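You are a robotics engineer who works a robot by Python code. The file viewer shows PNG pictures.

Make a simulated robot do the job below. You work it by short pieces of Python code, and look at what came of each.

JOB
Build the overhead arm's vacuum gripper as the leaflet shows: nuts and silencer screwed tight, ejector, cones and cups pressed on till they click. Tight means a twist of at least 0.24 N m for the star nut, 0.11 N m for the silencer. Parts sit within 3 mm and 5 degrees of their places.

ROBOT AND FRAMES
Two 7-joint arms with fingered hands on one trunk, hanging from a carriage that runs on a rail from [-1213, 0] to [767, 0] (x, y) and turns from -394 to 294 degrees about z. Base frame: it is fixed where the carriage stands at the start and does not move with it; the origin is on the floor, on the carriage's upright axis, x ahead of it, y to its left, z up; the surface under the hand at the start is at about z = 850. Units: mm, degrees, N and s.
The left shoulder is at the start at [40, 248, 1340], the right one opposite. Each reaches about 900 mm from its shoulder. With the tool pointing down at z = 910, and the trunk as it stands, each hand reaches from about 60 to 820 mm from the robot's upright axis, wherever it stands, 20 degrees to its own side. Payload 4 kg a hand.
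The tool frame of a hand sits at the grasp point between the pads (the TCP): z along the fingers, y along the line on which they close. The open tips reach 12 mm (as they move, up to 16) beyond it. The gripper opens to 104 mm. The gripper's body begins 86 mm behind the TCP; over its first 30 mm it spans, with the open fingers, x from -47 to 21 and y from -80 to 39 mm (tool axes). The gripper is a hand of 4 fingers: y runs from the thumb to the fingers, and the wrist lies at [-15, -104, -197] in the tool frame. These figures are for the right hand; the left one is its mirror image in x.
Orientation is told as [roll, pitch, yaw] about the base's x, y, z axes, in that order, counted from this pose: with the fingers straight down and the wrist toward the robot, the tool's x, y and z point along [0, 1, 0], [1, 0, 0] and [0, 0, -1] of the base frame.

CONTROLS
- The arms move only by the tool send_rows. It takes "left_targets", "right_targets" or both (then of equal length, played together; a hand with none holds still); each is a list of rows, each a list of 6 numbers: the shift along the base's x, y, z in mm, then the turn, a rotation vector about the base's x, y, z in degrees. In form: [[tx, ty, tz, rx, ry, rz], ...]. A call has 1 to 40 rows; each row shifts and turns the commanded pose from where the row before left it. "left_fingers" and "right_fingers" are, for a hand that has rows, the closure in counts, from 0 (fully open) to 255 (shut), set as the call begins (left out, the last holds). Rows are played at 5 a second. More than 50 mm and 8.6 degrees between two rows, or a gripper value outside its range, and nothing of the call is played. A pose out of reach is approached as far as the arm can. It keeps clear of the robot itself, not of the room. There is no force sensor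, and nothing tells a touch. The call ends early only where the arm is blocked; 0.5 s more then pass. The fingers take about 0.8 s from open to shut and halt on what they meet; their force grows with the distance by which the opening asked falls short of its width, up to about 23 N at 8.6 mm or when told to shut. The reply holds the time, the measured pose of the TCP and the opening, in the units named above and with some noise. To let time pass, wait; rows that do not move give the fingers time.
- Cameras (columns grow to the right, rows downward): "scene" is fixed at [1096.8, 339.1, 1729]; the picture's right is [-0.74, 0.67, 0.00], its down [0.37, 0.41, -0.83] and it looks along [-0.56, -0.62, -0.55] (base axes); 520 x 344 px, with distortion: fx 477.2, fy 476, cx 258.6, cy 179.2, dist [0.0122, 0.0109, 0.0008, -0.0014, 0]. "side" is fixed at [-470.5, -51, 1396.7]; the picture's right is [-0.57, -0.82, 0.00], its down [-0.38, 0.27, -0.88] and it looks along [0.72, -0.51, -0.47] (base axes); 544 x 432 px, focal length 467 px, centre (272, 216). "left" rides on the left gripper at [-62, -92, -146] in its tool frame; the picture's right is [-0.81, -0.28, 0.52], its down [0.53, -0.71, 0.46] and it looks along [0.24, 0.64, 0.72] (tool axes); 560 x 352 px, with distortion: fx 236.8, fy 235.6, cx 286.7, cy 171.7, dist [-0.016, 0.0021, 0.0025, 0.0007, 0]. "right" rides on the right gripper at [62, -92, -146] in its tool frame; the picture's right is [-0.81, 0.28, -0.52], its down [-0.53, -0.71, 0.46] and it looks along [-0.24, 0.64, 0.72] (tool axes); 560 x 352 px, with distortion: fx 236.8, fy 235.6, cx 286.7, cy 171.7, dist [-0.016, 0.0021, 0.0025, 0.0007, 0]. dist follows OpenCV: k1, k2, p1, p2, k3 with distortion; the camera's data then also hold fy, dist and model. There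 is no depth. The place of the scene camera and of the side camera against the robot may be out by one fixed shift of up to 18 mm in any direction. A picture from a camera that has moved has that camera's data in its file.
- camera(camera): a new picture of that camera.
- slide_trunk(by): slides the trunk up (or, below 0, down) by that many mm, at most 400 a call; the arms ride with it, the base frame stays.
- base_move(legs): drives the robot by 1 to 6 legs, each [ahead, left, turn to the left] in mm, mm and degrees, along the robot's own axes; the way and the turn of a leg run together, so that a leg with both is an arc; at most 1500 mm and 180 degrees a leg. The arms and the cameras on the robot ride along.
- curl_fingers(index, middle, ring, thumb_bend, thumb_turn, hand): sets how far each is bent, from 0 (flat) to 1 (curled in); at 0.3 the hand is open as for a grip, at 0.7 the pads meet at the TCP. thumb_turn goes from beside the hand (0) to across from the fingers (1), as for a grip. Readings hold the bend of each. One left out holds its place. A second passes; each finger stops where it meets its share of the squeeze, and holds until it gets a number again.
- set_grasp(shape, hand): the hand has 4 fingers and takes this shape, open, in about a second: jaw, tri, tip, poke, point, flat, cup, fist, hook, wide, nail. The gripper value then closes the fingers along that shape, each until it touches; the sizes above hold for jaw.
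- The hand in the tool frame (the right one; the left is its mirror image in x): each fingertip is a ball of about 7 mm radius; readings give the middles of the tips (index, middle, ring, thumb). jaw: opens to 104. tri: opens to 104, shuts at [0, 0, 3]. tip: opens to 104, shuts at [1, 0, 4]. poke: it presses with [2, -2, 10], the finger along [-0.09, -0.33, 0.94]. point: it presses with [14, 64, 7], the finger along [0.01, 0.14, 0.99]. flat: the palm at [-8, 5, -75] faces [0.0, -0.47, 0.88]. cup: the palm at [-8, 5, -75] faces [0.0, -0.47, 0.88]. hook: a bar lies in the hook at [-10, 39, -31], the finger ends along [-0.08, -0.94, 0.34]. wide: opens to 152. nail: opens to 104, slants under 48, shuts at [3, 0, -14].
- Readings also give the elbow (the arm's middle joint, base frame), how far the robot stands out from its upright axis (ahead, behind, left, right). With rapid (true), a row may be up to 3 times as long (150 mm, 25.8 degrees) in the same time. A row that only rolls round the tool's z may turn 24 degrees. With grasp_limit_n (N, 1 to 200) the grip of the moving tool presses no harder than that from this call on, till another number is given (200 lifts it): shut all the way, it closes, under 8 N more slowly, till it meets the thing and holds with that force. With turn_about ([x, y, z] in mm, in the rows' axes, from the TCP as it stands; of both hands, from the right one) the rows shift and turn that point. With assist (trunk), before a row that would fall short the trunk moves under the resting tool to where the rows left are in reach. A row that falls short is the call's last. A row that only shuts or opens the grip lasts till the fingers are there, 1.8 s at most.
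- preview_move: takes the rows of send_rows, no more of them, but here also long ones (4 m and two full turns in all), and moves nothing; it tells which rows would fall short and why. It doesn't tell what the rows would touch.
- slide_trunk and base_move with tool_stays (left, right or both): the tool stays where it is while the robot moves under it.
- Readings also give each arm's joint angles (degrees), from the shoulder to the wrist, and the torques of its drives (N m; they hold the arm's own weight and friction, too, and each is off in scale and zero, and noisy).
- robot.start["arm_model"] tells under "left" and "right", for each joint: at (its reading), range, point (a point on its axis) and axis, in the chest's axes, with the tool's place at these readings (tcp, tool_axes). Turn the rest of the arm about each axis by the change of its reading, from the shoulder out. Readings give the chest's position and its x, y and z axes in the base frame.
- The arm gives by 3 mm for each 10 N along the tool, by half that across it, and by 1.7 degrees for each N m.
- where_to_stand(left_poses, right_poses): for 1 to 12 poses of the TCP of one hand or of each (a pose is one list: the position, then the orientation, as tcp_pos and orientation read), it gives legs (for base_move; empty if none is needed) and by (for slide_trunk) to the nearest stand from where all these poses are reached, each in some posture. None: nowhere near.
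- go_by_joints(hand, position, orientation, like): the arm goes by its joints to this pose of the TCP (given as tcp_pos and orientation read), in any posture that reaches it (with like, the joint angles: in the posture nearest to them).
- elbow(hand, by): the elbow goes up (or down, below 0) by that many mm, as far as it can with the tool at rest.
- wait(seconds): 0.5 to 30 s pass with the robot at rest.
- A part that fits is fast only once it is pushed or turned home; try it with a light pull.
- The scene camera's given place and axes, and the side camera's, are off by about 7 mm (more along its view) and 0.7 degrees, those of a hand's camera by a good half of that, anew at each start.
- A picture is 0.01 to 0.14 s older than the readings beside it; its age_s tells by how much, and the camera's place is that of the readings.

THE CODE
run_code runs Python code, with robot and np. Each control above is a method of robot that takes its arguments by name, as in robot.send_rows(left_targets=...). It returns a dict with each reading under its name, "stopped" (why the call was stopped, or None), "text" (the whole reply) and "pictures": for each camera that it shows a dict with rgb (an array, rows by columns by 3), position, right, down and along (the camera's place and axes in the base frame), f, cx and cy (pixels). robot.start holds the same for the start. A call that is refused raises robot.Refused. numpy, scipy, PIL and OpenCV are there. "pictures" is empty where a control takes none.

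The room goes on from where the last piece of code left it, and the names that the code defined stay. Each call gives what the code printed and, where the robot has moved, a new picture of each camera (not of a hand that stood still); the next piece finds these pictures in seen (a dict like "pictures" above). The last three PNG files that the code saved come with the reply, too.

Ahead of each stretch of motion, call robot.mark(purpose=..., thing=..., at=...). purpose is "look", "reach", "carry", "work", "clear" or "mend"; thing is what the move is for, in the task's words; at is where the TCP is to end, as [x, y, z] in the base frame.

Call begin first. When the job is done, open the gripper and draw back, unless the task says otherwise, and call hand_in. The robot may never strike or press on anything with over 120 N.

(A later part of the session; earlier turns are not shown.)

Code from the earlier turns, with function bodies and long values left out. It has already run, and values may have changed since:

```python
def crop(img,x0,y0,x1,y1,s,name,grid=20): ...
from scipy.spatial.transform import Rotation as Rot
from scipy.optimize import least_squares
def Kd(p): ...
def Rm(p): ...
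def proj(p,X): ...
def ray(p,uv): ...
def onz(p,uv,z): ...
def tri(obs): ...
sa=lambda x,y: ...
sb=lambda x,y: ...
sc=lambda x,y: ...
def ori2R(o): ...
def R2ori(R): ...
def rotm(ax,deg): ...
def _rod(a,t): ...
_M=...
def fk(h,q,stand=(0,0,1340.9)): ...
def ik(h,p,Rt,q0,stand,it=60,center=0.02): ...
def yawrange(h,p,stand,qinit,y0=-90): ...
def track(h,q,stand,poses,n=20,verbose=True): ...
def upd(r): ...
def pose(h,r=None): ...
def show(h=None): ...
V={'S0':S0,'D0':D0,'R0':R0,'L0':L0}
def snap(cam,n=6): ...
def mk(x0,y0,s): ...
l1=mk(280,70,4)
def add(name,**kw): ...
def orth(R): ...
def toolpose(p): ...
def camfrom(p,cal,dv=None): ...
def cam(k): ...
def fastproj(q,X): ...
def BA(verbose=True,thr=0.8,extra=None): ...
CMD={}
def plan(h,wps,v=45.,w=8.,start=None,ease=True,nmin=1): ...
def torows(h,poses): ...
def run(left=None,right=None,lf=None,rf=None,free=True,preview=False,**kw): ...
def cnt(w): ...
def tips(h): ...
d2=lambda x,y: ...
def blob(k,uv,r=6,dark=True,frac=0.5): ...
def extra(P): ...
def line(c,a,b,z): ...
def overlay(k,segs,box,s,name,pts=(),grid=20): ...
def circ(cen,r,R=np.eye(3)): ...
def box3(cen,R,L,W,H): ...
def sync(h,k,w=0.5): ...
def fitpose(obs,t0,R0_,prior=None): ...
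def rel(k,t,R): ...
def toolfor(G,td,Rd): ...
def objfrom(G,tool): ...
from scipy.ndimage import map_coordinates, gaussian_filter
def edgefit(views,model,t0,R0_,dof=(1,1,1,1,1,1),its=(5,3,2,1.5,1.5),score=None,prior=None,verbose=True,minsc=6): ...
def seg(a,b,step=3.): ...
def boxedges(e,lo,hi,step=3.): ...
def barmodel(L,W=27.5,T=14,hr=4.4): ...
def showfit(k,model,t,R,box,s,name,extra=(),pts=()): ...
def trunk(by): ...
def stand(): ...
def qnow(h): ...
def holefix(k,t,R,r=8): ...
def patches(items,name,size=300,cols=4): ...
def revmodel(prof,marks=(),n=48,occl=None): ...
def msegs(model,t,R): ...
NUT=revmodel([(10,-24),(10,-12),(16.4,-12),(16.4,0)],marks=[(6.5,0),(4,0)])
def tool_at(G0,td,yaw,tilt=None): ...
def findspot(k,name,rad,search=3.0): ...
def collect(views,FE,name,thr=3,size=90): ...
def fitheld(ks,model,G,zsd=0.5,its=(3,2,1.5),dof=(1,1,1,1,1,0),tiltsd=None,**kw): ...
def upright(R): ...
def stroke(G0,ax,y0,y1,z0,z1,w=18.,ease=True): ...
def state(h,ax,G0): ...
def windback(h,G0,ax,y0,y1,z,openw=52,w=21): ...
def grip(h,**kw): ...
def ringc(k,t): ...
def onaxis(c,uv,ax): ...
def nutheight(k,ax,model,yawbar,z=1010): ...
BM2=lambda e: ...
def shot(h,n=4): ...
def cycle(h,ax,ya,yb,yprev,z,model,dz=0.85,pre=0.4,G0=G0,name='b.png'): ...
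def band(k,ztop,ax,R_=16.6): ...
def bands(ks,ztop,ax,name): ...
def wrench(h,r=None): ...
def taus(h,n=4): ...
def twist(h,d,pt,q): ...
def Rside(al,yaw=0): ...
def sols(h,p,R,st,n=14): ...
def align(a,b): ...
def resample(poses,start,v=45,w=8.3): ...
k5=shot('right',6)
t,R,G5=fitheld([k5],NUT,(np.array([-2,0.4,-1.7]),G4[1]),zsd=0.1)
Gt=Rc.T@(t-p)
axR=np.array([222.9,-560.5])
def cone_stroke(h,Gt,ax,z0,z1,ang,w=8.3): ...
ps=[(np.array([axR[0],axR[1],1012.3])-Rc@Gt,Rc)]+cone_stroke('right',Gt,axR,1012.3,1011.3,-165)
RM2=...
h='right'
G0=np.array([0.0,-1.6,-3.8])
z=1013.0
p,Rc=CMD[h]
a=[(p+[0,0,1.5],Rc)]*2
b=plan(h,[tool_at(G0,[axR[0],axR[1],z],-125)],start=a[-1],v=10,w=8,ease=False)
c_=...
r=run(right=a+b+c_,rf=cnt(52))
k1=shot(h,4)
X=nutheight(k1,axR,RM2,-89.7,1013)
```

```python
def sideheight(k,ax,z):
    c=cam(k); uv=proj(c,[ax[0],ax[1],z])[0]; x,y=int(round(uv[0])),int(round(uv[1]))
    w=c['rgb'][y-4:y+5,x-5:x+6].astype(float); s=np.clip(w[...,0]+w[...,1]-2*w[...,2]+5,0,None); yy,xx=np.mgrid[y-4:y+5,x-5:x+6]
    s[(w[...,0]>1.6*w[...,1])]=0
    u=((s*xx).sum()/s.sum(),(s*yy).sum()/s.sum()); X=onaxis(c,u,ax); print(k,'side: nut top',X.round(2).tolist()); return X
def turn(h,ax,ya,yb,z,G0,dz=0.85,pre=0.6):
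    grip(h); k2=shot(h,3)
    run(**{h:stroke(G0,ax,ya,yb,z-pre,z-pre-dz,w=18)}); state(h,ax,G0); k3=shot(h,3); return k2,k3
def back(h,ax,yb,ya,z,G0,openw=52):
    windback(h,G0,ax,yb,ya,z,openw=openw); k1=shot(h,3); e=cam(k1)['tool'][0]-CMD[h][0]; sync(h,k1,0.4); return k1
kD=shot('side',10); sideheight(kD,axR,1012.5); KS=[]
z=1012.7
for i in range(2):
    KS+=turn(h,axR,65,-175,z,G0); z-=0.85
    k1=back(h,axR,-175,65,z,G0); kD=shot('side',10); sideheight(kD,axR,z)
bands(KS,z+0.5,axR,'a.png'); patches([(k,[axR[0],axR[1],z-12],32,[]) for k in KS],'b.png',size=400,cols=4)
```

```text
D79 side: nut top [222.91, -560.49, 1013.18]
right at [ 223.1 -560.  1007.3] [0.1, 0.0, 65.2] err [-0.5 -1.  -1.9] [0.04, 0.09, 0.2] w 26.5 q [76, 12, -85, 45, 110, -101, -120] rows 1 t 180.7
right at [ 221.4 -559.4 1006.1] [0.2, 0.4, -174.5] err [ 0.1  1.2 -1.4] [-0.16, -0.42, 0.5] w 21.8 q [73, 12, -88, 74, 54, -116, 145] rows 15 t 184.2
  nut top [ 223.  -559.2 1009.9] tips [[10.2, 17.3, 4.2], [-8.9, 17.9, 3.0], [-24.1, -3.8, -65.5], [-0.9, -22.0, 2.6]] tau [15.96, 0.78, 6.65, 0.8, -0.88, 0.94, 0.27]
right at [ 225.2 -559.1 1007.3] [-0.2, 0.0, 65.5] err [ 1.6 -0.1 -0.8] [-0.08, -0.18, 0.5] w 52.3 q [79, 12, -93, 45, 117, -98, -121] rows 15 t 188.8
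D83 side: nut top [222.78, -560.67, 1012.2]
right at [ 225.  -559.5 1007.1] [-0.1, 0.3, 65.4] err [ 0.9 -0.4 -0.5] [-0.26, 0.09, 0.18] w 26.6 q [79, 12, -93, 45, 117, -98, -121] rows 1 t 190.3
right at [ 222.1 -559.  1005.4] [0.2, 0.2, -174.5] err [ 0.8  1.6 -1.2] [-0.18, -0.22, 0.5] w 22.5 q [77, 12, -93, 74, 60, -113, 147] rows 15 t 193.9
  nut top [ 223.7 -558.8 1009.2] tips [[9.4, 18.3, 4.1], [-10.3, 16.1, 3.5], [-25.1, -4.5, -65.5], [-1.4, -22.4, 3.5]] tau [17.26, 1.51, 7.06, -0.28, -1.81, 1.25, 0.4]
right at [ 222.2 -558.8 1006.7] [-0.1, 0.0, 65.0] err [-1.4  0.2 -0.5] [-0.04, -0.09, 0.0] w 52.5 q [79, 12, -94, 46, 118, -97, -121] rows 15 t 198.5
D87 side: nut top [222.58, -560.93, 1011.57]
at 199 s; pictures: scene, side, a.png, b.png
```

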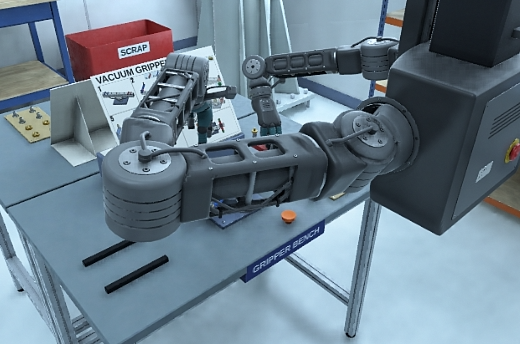

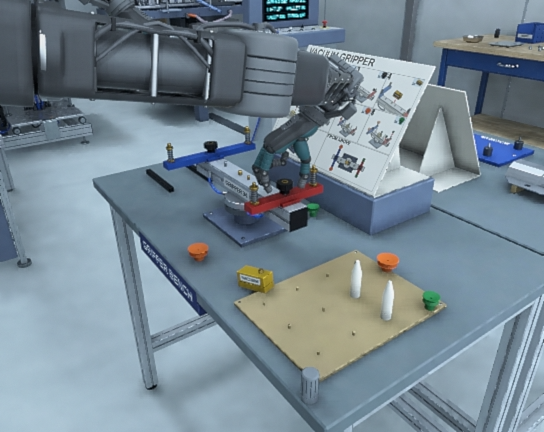

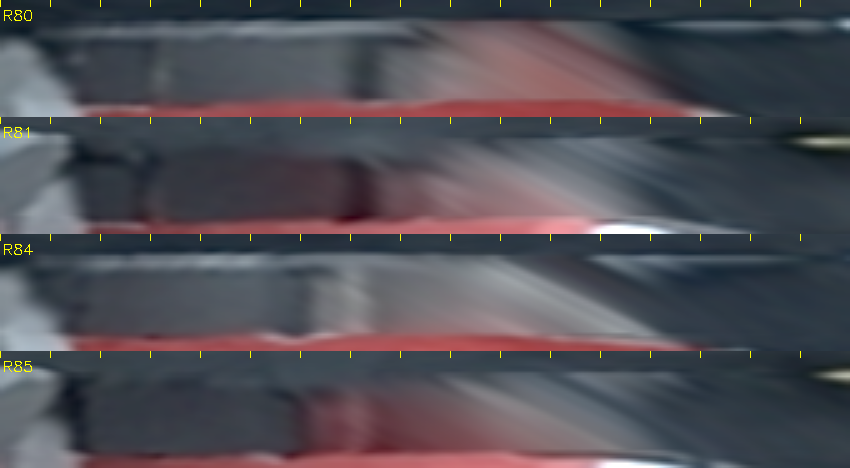

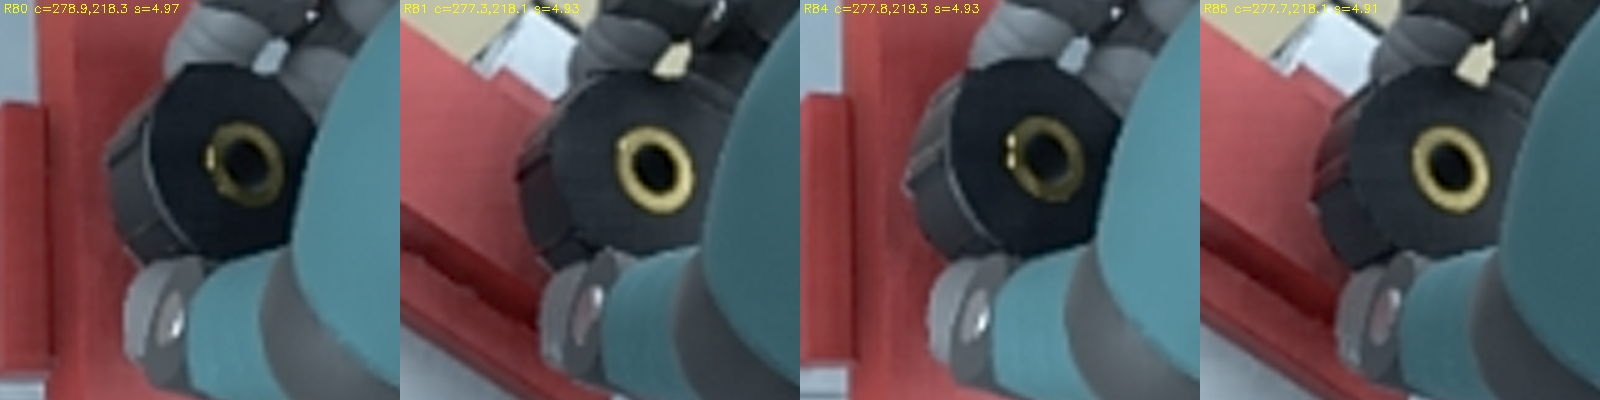

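```python
sideheight(kD,[532.3,-560.2],1008); KS=[]; z=1011.3
for i in range(3):
    KS+=turn(h,axR,65,-172,z,G0); z-=0.82
    k1=back(h,axR,-172,65,z,G0); kD=shot('side',10); sideheight(kD,axR,z)
bands(KS,z+1,axR,'a.png')
```

```text
D87 side: nut top [532.06, -560.67, 1008.07]
right at [ 222.2 -559.2 1006.5] [0.0, 0.1, 65.0] err [-0.9 -0.4 -0.4] [-0.09, 0.06, -0.02] w 24.8 q [79, 12, -94, 46, 118, -97, -121] rows 1 t 200.2
right at [ 220.5 -559.2 1004.8] [0.4, 0.0, -171.5] err [-0.8  1.5 -1.2] [-0.4, -0.06, 0.5] w 22.0 q [79, 12, -96, 76, 61, -111, 146] rows 15 t 203.8
  nut top [ 222.1 -558.9 1008.6] tips [[9.5, 16.8, 4.0], [-9.0, 17.9, 4.2], [-24.6, -4.2, -66.5], [-2.6, -22.7, 2.8]] tau [17.0, 1.36, 7.24, 0.31, -1.05, 0.6, 0.2]
right at [ 224.5 -560.1 1005.6] [-0.1, -0.2, 65.3] err [ 0.9 -1.1 -1.1] [0.14, -0.17, 0.3] w 52.4 q [78, 12, -92, 45, 116, -98, -121] rows 15 t 208.5
D91 side: nut top [222.94, -560.44, 1010.8]
right at [ 224.3 -560.8 1005. ] [0.1, -0.1, 65.1] err [ 0.3 -1.6 -1.2] [0.07, 0.11, 0.0] w 26.8 q [78, 12, -92, 45, 116, -98, -121] rows 1 t 210.0
right at [ 221.5 -558.5 1004.8] [0.1, 0.3, -171.4] err [ 0.2  2.2 -0.4] [-0.06, -0.31, 0.6] w 22.1 q [76, 12, -93, 76, 58, -112, 145] rows 15 t 213.6
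  nut top [ 223.1 -558.3 1008.6] tips [[9.0, 18.0, 3.6], [-8.6, 17.2, 2.5], [-25.1, -3.1, -65.3], [-1.3, -22.4, 2.8]] tau [17.51, 1.97, 7.07, -0.07, -1.59, 0.64, 0.32]
right at [ 223.3 -560.6 1004.4] [0.0, 0.1, 65.1] err [-0.3 -1.6 -1.5] [-0.09, 0.04, 0.1] w 52.5 q [79, 12, -94, 46, 118, -97, -121] rows 15 t 218.2
D95 side: nut top [222.81, -560.62, 1010.02]
right at [ 223.3 -560.1 1004.3] [0.0, 0.1, 65.1] err [ 0.1 -0.8 -1.2] [-0.03, 0.0, 0.07] w 26.2 q [79, 12, -94, 46, 118, -97, -121] rows 1 t 219.7
right at [ 220.7 -561.2 1003.4] [0.3, 0.1, -172.0] err [-0.6 -0.5 -1. ] [-0.28, -0.14, -0.0] w 22.0 q [78, 12, -95, 75, 60, -111, 146] rows 15 t 223.3
  nut top [ 222.3 -561.  1007.2] tips [[9.1, 16.6, 4.5], [-10.0, 17.8, 3.1], [-25.0, -4.8, -65.5], [-0.3, -22.3, 3.4]] tau [16.49, 1.0, 6.67, 0.44, -0.78, 0.37, 0.15]
right at [ 223.6 -559.9 1002.9] [0.0, 0.2, 65.0] err [ 0.  -0.9 -2.1] [-0.18, 0.08, 0.0] w 52.2 q [79, 12, -93, 46, 117, -98, -121] rows 15 t 228.0
D99 side: nut top [222.97, -560.41, 1009.04]
at 228 s; pictures: scene, side, a.png
```

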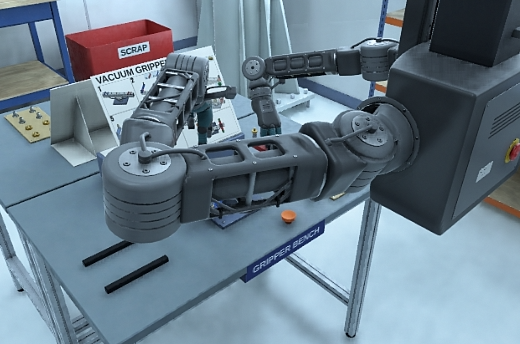

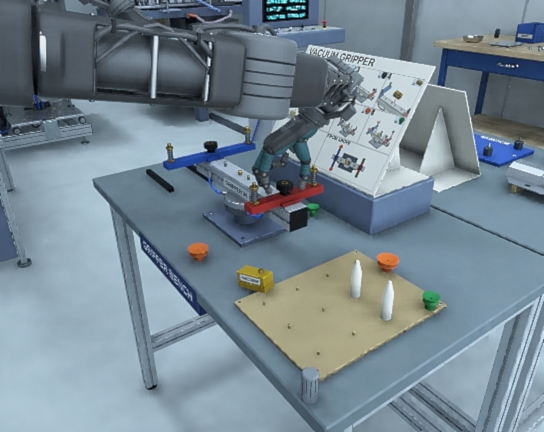

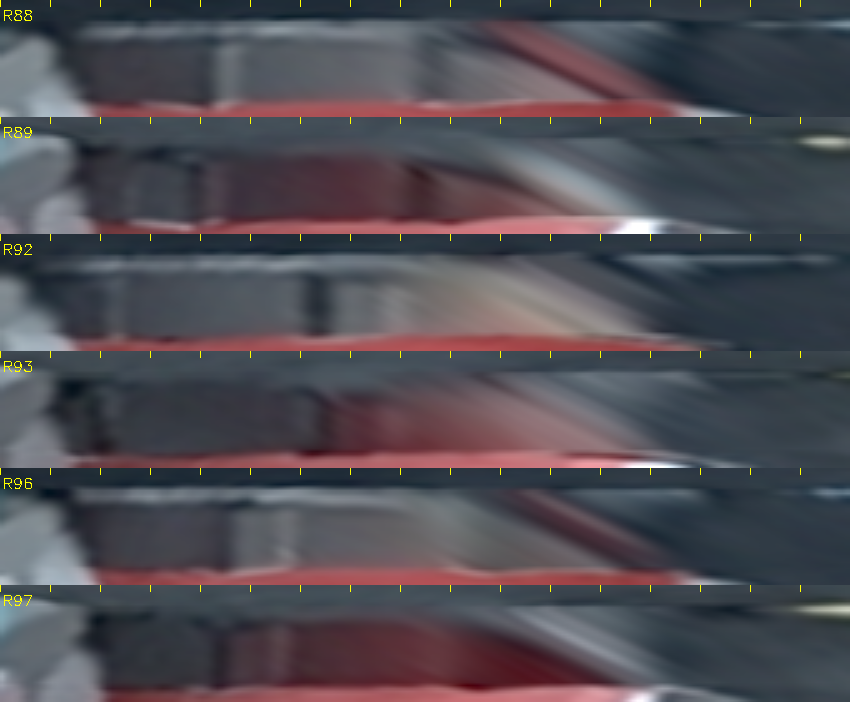

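```python
z=1009.3; grip(h); ks=[shot(h,3)]
run(right=stroke(G0,axR,65,-55,z-0.3,z-0.7,w=18)); state(h,axR,G0); ks.append(shot(h,3))
bands(ks,1008.7,axR,'a.png')
```

```text
right at [ 222.9 -560.7 1003.1] [-0.1, 0.1, 65.0] err [-0.5 -1.4 -1.4] [-0.06, -0.12, 0.01] w 25.7 q [78, 12, -93, 45, 117, -98, -121] rows 1 t 229.7
right at [ 223.7 -562.1 1002.4] [0.1, 0.0, -54.9] err [-0.1 -0.3 -2.4] [0.06, -0.08, 0.1] w 21.8 q [81, 42, -100, 102, 56, -45, 40] rows 8 t 232.1
  nut top [ 222.8 -560.8 1006.2] tips [[9.4, 17.9, 4.3], [-9.1, 17.5, 3.9], [-24.8, -3.7, -65.9], [0.4, -23.0, 3.1]] tau [15.64, 1.02, 9.79, 1.24, -0.3, 1.38, 0.05]
at 232 s; pictures: scene, right, side, a.png
```

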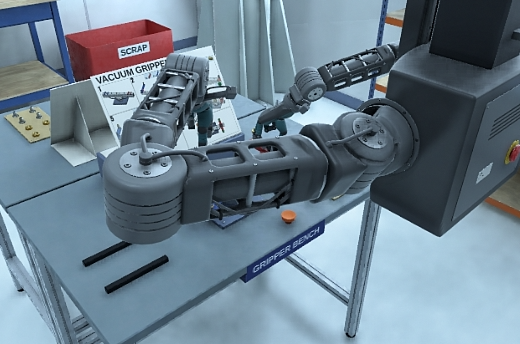

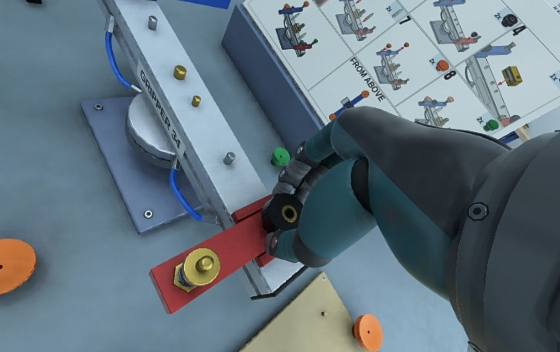

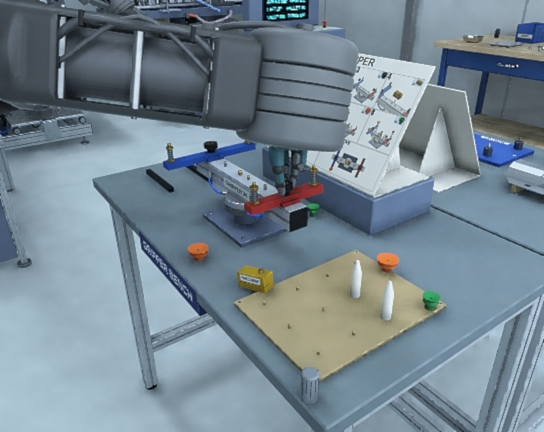

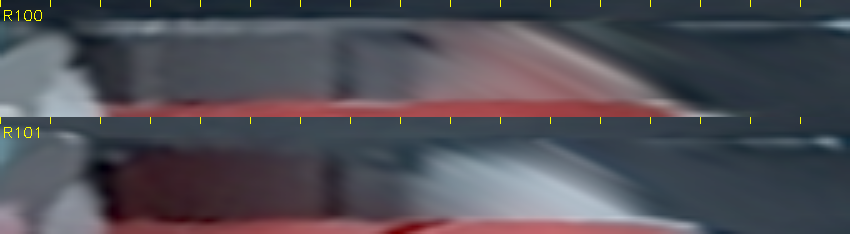

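```python
def ribsig(k,z,ax):
    b=band(k,z,ax)[11:27].mean((0,2)); b=np.log(b+10); g=np.abs(np.gradient(gaussian_filter(b,0.8))); g=g-gaussian_filter(g,8); return g
def ribshift(ka,kb,z,ax):
    a=ribsig(ka,z,ax); b=ribsig(kb,z,ax); sc=[]
    for s in range(-25,26):
        i=np.arange(32,84); j=i+s; ok=(j>=32)&(j<84); sc.append((a[i[ok]]*b[j[ok]]).sum()/np.sqrt((a[i]**2).sum()*(b[i]**2).sum()))
    i=int(np.argmax(sc)); return i-25,round(sc[i],2)
print(ribshift(ks[0],ks[1],1008.7,axR))
y=-55
while y>-170:
    run(right=stroke(G0,axR,y,y-29,z-0.3,z-0.3,w=15,ease=False)); y-=29; state(h,axR,G0); ks.append(shot(h,3)); rs=ribshift(ks[-2],ks[-1],1008.5,axR); print(y,rs)
    if abs(rs[0])>6 or tips(h)[3][0]<-3.2: break
bands(ks,1008.5,axR,'a.png')
```

```text
(-2, np.float64(0.77))
right at [ 224.  -562.3 1002.6] [0.5, -0.2, -83.7] err [ 0.9 -0.2 -2.6] [-0.15, -0.52, 0.3] w 21.2 q [77, 38, -96, 105, 40, -66, 75] rows 2 t 232.9
  nut top [ 223.8 -560.7 1006.4] tips [[8.6, 16.6, 3.9], [-8.9, 17.7, 3.3], [-24.8, -3.7, -65.9], [-3.4, -23.2, 2.6]] tau [16.59, 2.42, 10.18, 0.88, -1.2, 0.3, 0.14]
-84 (-7, np.float64(0.62))
at 233 s; pictures: scene, right, side, a.png
```

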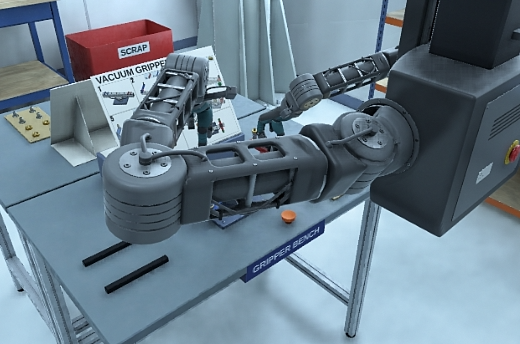

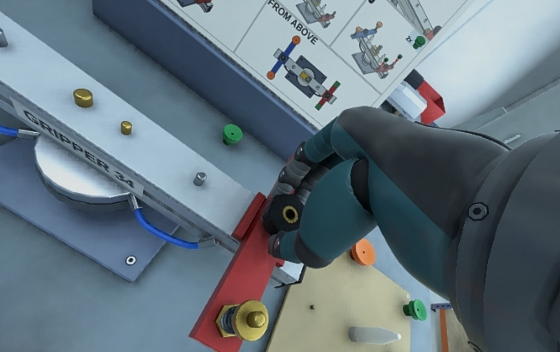

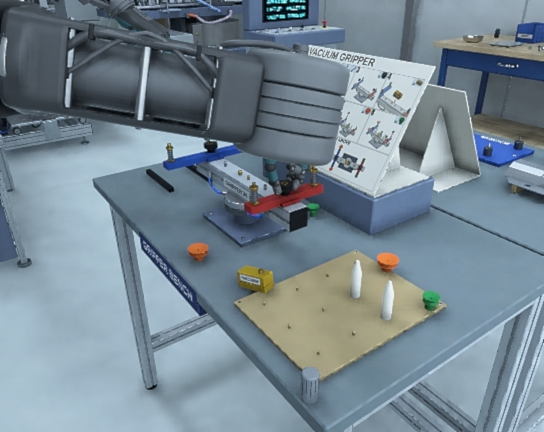

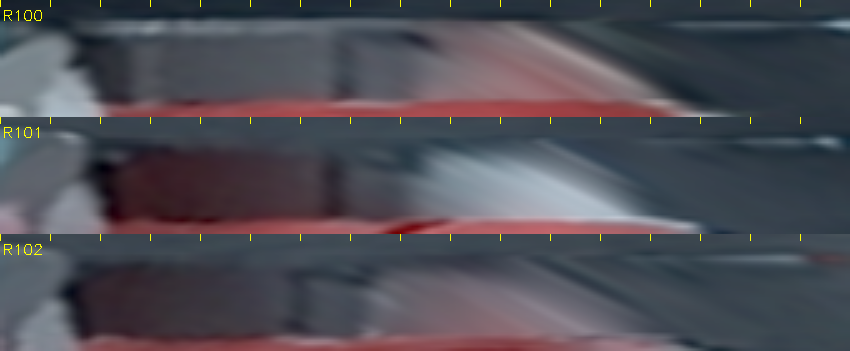

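```python
for i in range(4):
    run(right=stroke(G0,axR,y,y-12,z-0.3,z-0.3,w=6,ease=False)); y-=12; state(h,axR,G0); ks.append(shot(h,3)); rs=ribshift(ks[-2],ks[-1],1008.5,axR); print(y,rs)
    if abs(rs[0])>6 or tips(h)[3][0]<-4.5: break
bands(ks,1008.5,axR,'a.png')
```

```text
right at [ 223.5 -562.3 1002.6] [0.6, 0.0, -95.5] err [ 0.8 -0.2 -2.6] [-0.06, -0.6, 0.5] w 20.6 q [76, 35, -94, 104, 38, -75, 86] rows 2 t 233.8
  nut top [ 223.6 -560.7 1006.4] tips [[8.6, 16.6, 3.9], [-9.3, 18.8, 3.8], [-24.8, -3.7, -65.9], [-3.2, -22.5, 2.7]] tau [16.61, 2.13, 9.82, 1.14, -1.17, 0.05, 0.24]
-96 (-2, np.float64(0.92))
right at [ 222.4 -561.7 1003.7] [0.3, 0.0, -107.4] err [-0.   0.3 -1.5] [-0.09, -0.29, 0.6] w 20.6 q [75, 31, -94, 102, 38, -84, 96] rows 2 t 234.7
  nut top [ 222.9 -560.2 1007.5] tips [[10.9, 16.8, 4.0], [-9.3, 18.8, 3.8], [-24.8, -3.7, -65.9], [-2.1, -21.9, 2.6]] tau [17.04, 1.96, 9.44, 1.21, -0.86, -0.24, 0.31]
-108 (-1, np.float64(0.97))
right at [ 222.7 -561.5 1003.4] [-0.1, 0.2, -118.9] err [ 0.6  0.4 -1.8] [0.22, -0.01, 1.1] w 20.8 q [74, 27, -92, 98, 38, -92, 104] rows 2 t 235.6
  nut top [ 223.5 -560.1 1007.2] tips [[9.0, 17.7, 3.8], [-9.8, 19.6, 4.5], [-24.8, -3.7, -65.9], [-2.1, -21.9, 2.6]] tau [17.49, 3.16, 8.71, 1.24, -0.88, -0.79, 0.39]
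-120 (-4, np.float64(0.82))
right at [ 217.2 -569.3 1005.8] [0.2, -0.5, -132.1] err [-4.6 -7.6  0.6] [-0.51, 0.19, -0.1] w 14.4 q [73, 24, -91, 94, 40, -99, 113] rows 2 t 236.5
  nut top [ 218.3 -568.1 1009.6] tips [[7.2, 10.5, 1.0], [-9.2, 11.4, 1.3], [-24.8, -3.7, -65.9], [14.6, 6.5, -6.0]] tau [13.24, -1.86, 6.82, 6.42, 1.83, -0.68, -0.34]
-132 (-7, np.float64(0.56))
at 236 s; pictures: scene, right, side, a.png
```

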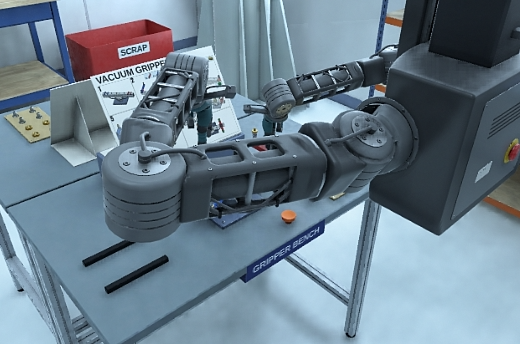

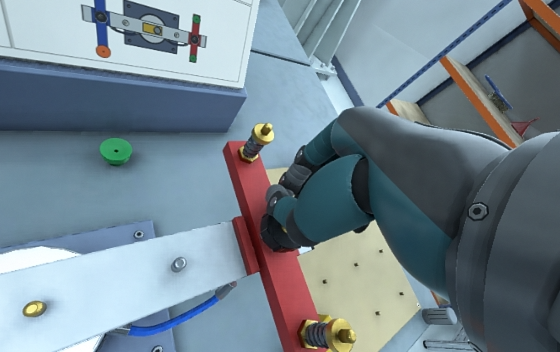

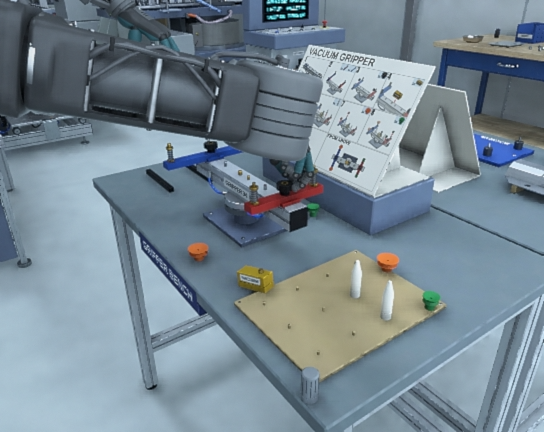

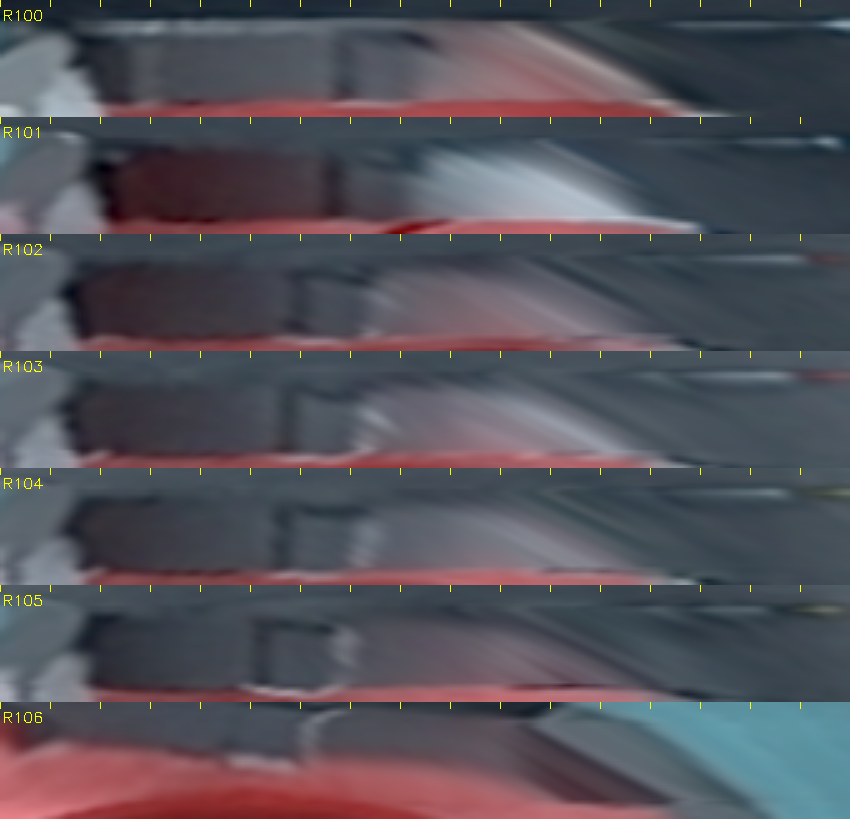

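```python
robot.mark(purpose='clear',thing='star nut',at=[220,-565,1050])
p,Rc=CMD[h]; ty=Rc[:,1]
r=run(right=[(p+5*ty+[0,0,2],Rc),(p+8*ty+[0,0,8],Rc),(p+8*ty+[0,0,20],Rc),(p+6*ty+[0,0,38],Rc)]); print(r['right_fingertips'])
k1=shot(h,6); kD=shot('side',10); sideheight(kD,axR,1008); kL=shot('left',6); kS=shot('scene',6)
crop(V[k1]['rgb'],0,0,300,352,3,'a.png')
```

```text
right at [ 218.1 -566.6 1039.9] [-0.1, 0.0, -131.8] err [ 0.3 -0.5 -3.3] [0.07, 0.07, 0.2] w 0.1 q [75, 24, -88, 96, 42, -102, 111] rows 4 t 237.8
[[8.6, 9.0, 4.9], [-9.0, -0.7, 0.3], [-25.1, -6.7, -59.9], [11.1, 0.4, -0.2]]
D108 side: nut top [222.83, -560.6, 1008.57]
at 238 s; pictures: scene, right, side, a.png
```

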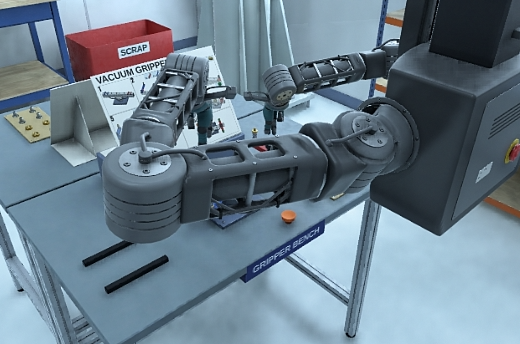

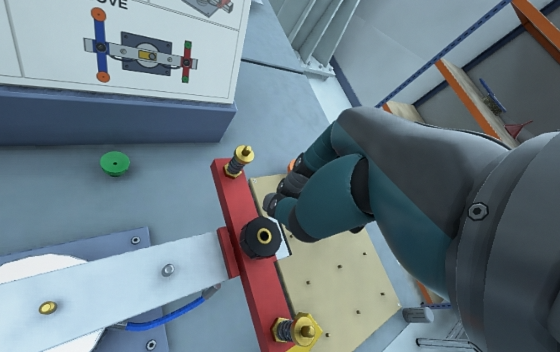

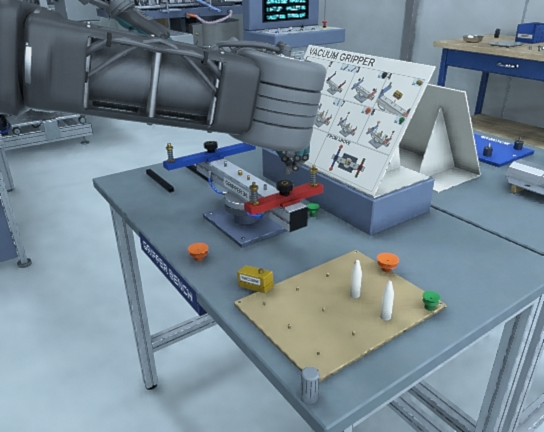

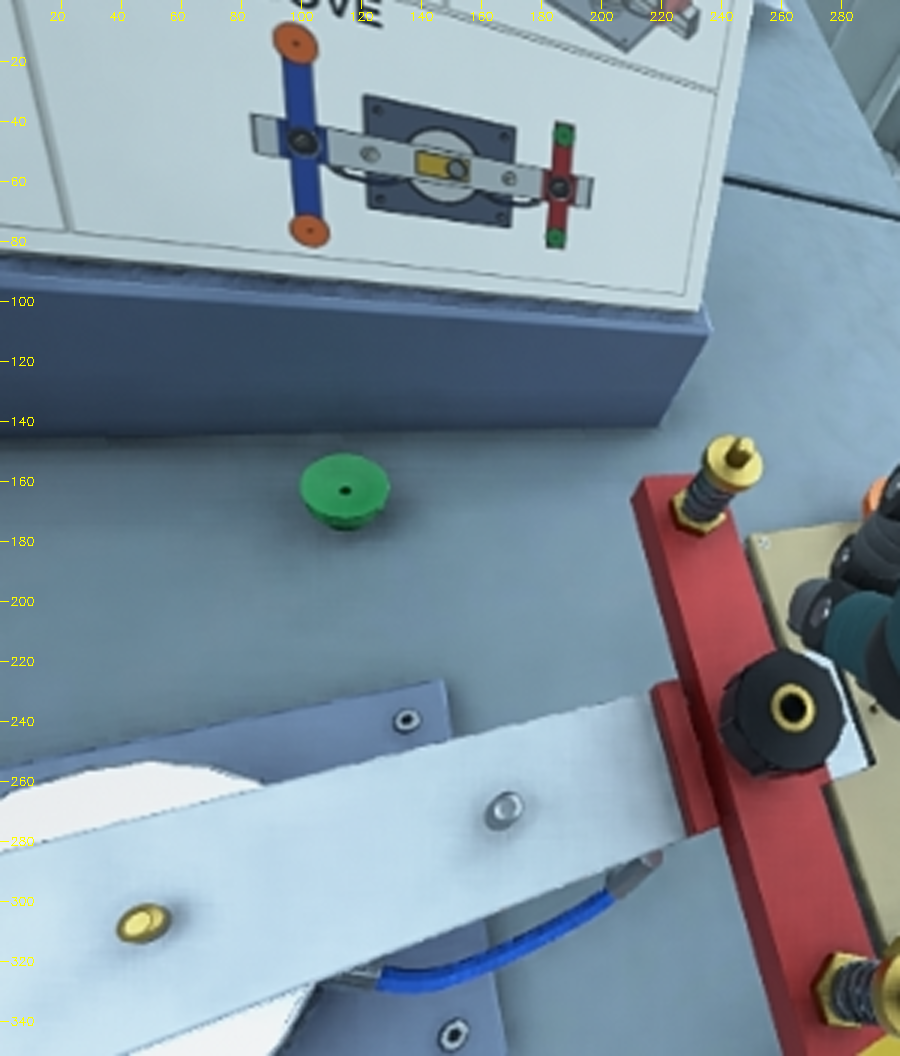

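```python
def gravreg(h,q):
    "regressor of the drives' gravity torques: mass moments of each link in its joint frame"
    m=_M[h]; R=np.eye(3); t=np.zeros(3); Rs=[];pts=[];axs=[]
    for i in range(7):
        pts.append(R@m['pt'][i]+t); axs.append(R@m['ax'][i]); Ri=_rod(m['ax'][i],np.radians(q[i]-m['at'][i])); t=t+R@(m['pt'][i]-Ri@m['pt'][i]); R=R@Ri; Rs.append(R)
    Y=np.zeros((7,28+7)); g=np.array([0,0,9.81])
    for j in range(7):
        for i in range(j+1):
            Y[i,4*j]=axs[i]@np.cross((pts[j]-pts[i])/1000,g)
            for a in range(3): Y[i,4*j+1+a]=axs[i]@np.cross(Rs[j][:,a],g)*0.1
    Y[:,28:]=np.eye(7); return Y
SG=np.array([0.6,0.6,0.5,0.4,0.1,0.1,0.05]); GM={}
def gravfit(h,states):
    A=np.vstack([gravreg(h,s[h+'_joint angles'])/SG[:,None] for s in states]); b=np.concatenate([np.array(s[h+'_joint torques'])/SG for s in states])
    th=np.linalg.solve(A.T@A+np.eye(35)*0.3,A.T@b); GM[h]=th; print(h,len(states),'res',((A@th-b).reshape(-1,7)*SG).std(0).round(2).tolist())
def ext(h,s): return np.array(s[h+'_joint torques'])-gravreg(h,s[h+'_joint angles'])@GM[h]
freeR=[V[k]['state'] for k in V if k[0]=='R' and k in ('R0','R1','R2','R60','R61','R62','R63','R65','R67','R71','R74','R78','R82','R86','R90','R94','R98',k1)]
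gravfit('right',freeR)
for k in ['R81','R85','R89','R93','R97','R100','R101','R102','R103','R104','R105','R106']:
    s=V[k]['state']; print(k,end=' '); twist('right',ext('right',s),[222.8,-560.5,1002],s['right_joint angles'])
```

```text
right 18 res [0.45, 0.3, 0.25, 0.22, 0.06, 0.06, 0.04]
R81 force [ 1.5 -6.2 -5.6] torque [0.01, -0.0, -0.13] sd 0.1 res [-0.39, -0.19, 0.43, -0.31, -0.01, -0.01, -0.0]
R85 force [  1.3 -10.2  -5.3] torque [-0.02, 0.02, -0.06] sd 0.1 res [-0.82, -0.36, 0.48, 0.02, -0.04, -0.02, 0.0]
R89 force [ 1.1 -5.6 -3.3] torque [0.01, -0.01, -0.03] sd 0.1 res [-0.58, 0.14, 0.6, -0.07, -0.01, -0.01, -0.0]
R93 force [ 0.  -8.1 -3.5] torque [-0.01, 0.01, -0.06] sd 0.1 res [-0.66, -0.21, 0.4, 0.03, -0.03, -0.02, 0.0]
R97 force [ 0.6 -4.2 -3.6] torque [0.0, 0.01, -0.04] sd 0.1 res [-0.46, -0.23, 0.35, -0.21, -0.02, -0.01, -0.0]
R100 force [0.2 1.2 1.2] torque [0.0, 0.0, -0.01] sd 0.1 res [-0.17, -0.08, 0.28, -0.05, -0.01, -0.01, 0.0]
R101 force [ 2.7 -2.4  0.5] torque [0.03, -0.04, 0.05] sd 0.1 res [-0.26, 0.36, 0.29, -0.56, 0.07, 0.03, -0.0]
R102 force [-0.2 -3.1  2.5] torque [0.01, 0.0, -0.15] sd 0.1 res [-0.43, -0.15, 0.44, -0.19, 0.01, -0.01, -0.0]
R103 force [-0.3 -2.4  2.5] torque [0.01, 0.01, -0.27] sd 0.1 res [-0.38, -0.37, 0.36, -0.21, 0.0, -0.02, -0.0]
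R104 force [-0.5 -0.8  3. ] torque [0.04, -0.0, -0.38] sd 0.1 res [0.11, -0.28, 0.35, -0.62, 0.04, -0.0, -0.0]
R105 force [-2.1 -0.4  3.2] torque [0.02, -0.01, -0.52] sd 0.1 res [0.3, 0.13, 0.04, -0.22, 0.03, 0.01, -0.0]
R106 force [ 2.  12.5  2.9] torque [0.01, -0.02, -0.07] sd 0.1 res [0.04, 0.33, 0.16, 0.02, 0.02, 0.01, -0.0]
at 238 s; pictures: none, as the robot has not moved
```

```python
bands(['R105','R106',k1],1008.3,axR,'c.png')
c=cam('L1'); cs=[onz(c,l1(*uv),885) for uv in ((598,685),(684,745),(566,866),(494,806))]; print(np.round(cs,1))
cen=np.mean(cs,0); d=cs[3]-cs[0]+cs[2]-cs[1]; ya=np.degrees(np.arctan2(d[1],d[0])); print(cen,ya,np.linalg.norm(d)/2,np.linalg.norm(cs[1]-cs[0]))
ksE=('L1','D0','S0','L16','L8','R67','R78','L22')
patches([(k,cen-[0,0,10],48,[]) for k in ksE],'a.png',size=350)
```

```text
[[ 125.4 -461.   885. ]
 [ 112.9 -430.7  885. ]
 [ 171.2 -410.3  885. ]
 [ 182.8 -437.4  885. ]]
[ 148.1 -434.9  885. ] 20.832811285139332 61.91176061162738 32.76478045209285
at 238 s; pictures: c.png, a.png
```

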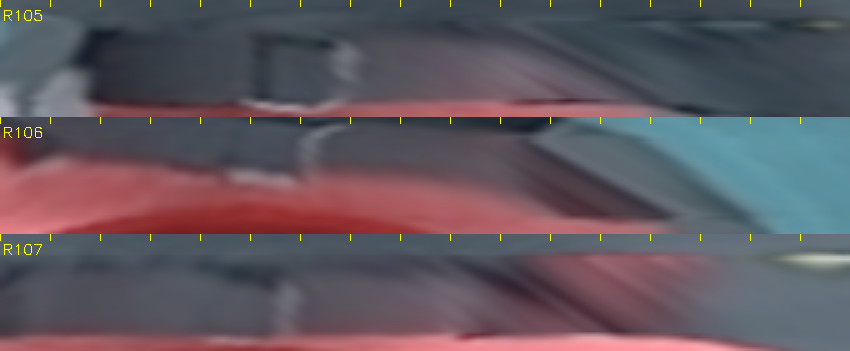

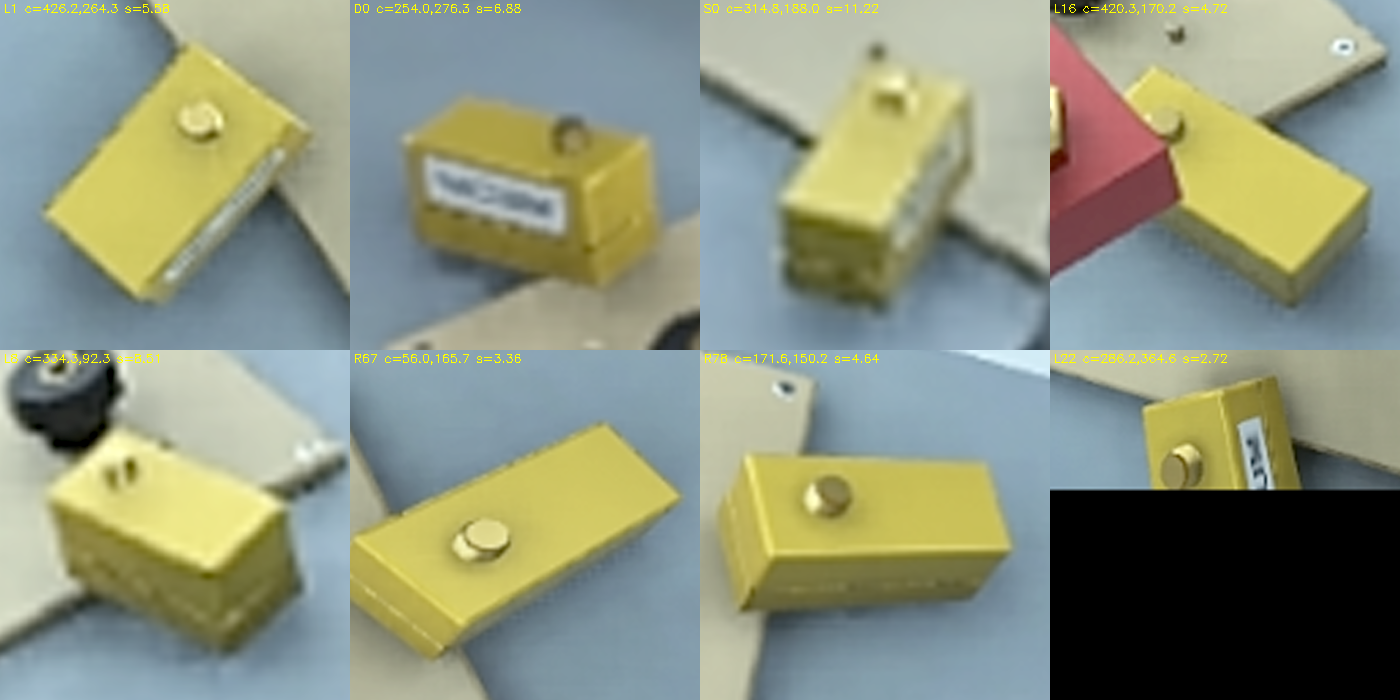

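```python
def pm(cx,cy,s,ox,oy,size=350): return lambda x,y:(cx+(x-ox-size/2)/s,cy+(y-oy-size/2)/s)
mL=pm(426.2,264.3,5.58,0,0); mD=pm(254.0,276.3,6.88,350,0); m16=pm(420.3,170.2,4.72,1050,0); m67=pm(56.0,165.7,3.36,350,350); m78=pm(171.6,150.2,4.64,700,350)
# model: x along the length (port at -x), y toward the label side
cobs=[('L1',(-1,-1,0),mL(190,41)),('L1',(1,-1,0),mL(44,213)),('L1',(1,1,0),mL(143,297)),('L1',(-1,1,0),mL(290,124)),
('D0',(1,1,0),mD(404,138)),('D0',(-1,-1,0),mD(651,139)),('D0',(1,1,-1),mD(416,238)),('D0',(-1,1,-1),mD(591,289)),('D0',(1,-1,0),mD(469,96)),
('L16',(1,1,0),m16(1370,191)),('L16',(1,-1,0),m16(1292,276)),('L16',(1,-1,-1),m16(1292,307)),('L16',(-1,1,0),m16(1156,66)),
('R67',(1,1,0),m67(605,422)),('R67',(1,-1,0),m67(682,497)),('R67',(-1,-1,0),m67(461,626)),('R67',(-1,-1,-1),m67(435,661)),('R67',(-1,1,0),m67(356,537)),
('R78',(1,1,0),m78(987,463)),('R78',(1,-1,0),m78(1012,547)),('R78',(-1,-1,0),m78(776,552)),('R78',(-1,1,0),m78(747,453)),('R78',(-1,-1,-1),m78(744,613)),('R78',(1,-1,-1),m78(973,598))]
CC={k:cam(k) for k in ksE}
def res(x):
    R=Rot.from_euler('xyz',x[3:6],degrees=True).as_matrix()
    return np.concatenate([fastproj(CC[k],x[:3]+R@(np.array(s)*[x[6]/2,x[7]/2,x[8]]))[0]-uv for k,s,uv in cobs])
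s=least_squares(res,np.r_[cen,0,5,21,60,30,30],loss='soft_l1'); print(s.x.round(2).tolist(),np.abs(s.fun).max())
tE=s.x[:3]; RE=Rot.from_euler('xyz',s.x[3:6],degrees=True).as_matrix()
X,e=tri([(CC['R67'],m67(487,536)),(CC['R78'],m78(832,491)),(CC['L16'],m16(1166,120)),(CC['L22'],pm(286.2,364.6,2.72,1050,350)(1177,470))]); print('port top',RE.T@(X-tE),e)
patches([(k,np.array([377.5,-560.4,972]),32,[circ([395.5,-560.4,977],5),circ([395.5,-560.4,968.5],5),circ([359.5,-560.4,977],3),circ([359.5,-560.4,968.5],3)]) for k in ('L10','L26','L44','L50','R101','R102','R107','D0')],'a.png',size=350)
```

```text
[149.86, -435.79, 885.9, 2.1, 7.55, 20.34, 62.43, 28.73, 30.87] 1.5954033825828446
port top [-15.9   0.3   6.9] [[-1.0, -0.3], [0.1, 0.6], [0.2, -0.2], [-0.5, 0.4]]
at 238 s; pictures: a.png
```

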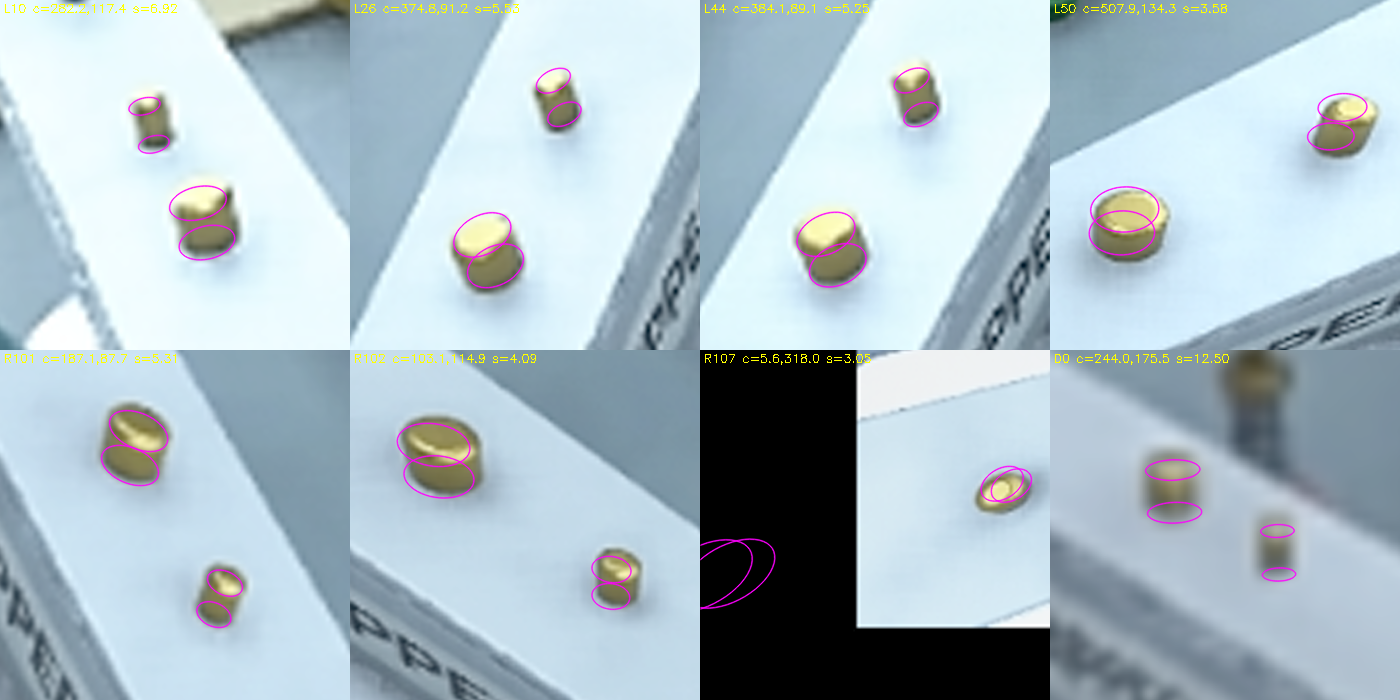

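```python
sync('right',k1,0.9)
def ejmodel(e,L=62.2,W=28.4,H=30.5): return boxedges(e,[-L/2,-W/2,-H],[L/2,W/2,0],2)
yE=20.3-90
robot.mark(purpose='reach',thing='ejector',at=[149,-436,879])
ps=plan('right',[([165,-535,1055],[0,0,-112]),([146,-445,1010],[0,0,-80]),([149,-436,925],[0,0,yE])],v=36)
r=run(right=ps,preview=True)
if 'every row' in r['text']:
    r=run(right=ps,rf=cnt(50)); print(r['right_fingertips'])
    k1=shot(h,6); kD=shot('side',8)
    t,R=edgefit([cam(k) for k in (k1,'R78','R67','L16','D0','L1')],ejmodel,tE,RE,its=(3,2,1.5))
    showfit(k1,ejmodel,t,R,(160,120,400,330),5,'a.png'); print(cam(k1)['tool'][0]-CMD[h][0])
```

```text
every row is in reach
right fingertips at the last pose, as now bent (base frame): [[159.0, -442.0, 921.0], [139.0, -439.0, 925.0], [122.0, -439.0, 985.0], [158.0, -433.0, 926.0]]
right at [ 147.8 -437.   925.5] [0.3, 0.2, -69.8] err [-1.2 -1.   0.5] [0.29, -0.21, -0.1] w 47.8 q [66, 59, -102, 124, 23, -52, 71] rows 11 t 240.4
[[8.8, 32.6, 3.3], [-9.0, 31.6, 3.9], [-25.2, -7.0, -54.8], [0.4, -32.8, 3.0]]
fit [149.01, -435.85, 885.48] [1.7, 8.0, 20.5] n 976 med 0.45 sd [0.03, 0.03, 0.07, 0.15, 0.12, 0.09]
[-1.7 -0.8  0.6]
at 240 s; pictures: scene, right, side, a.png
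```

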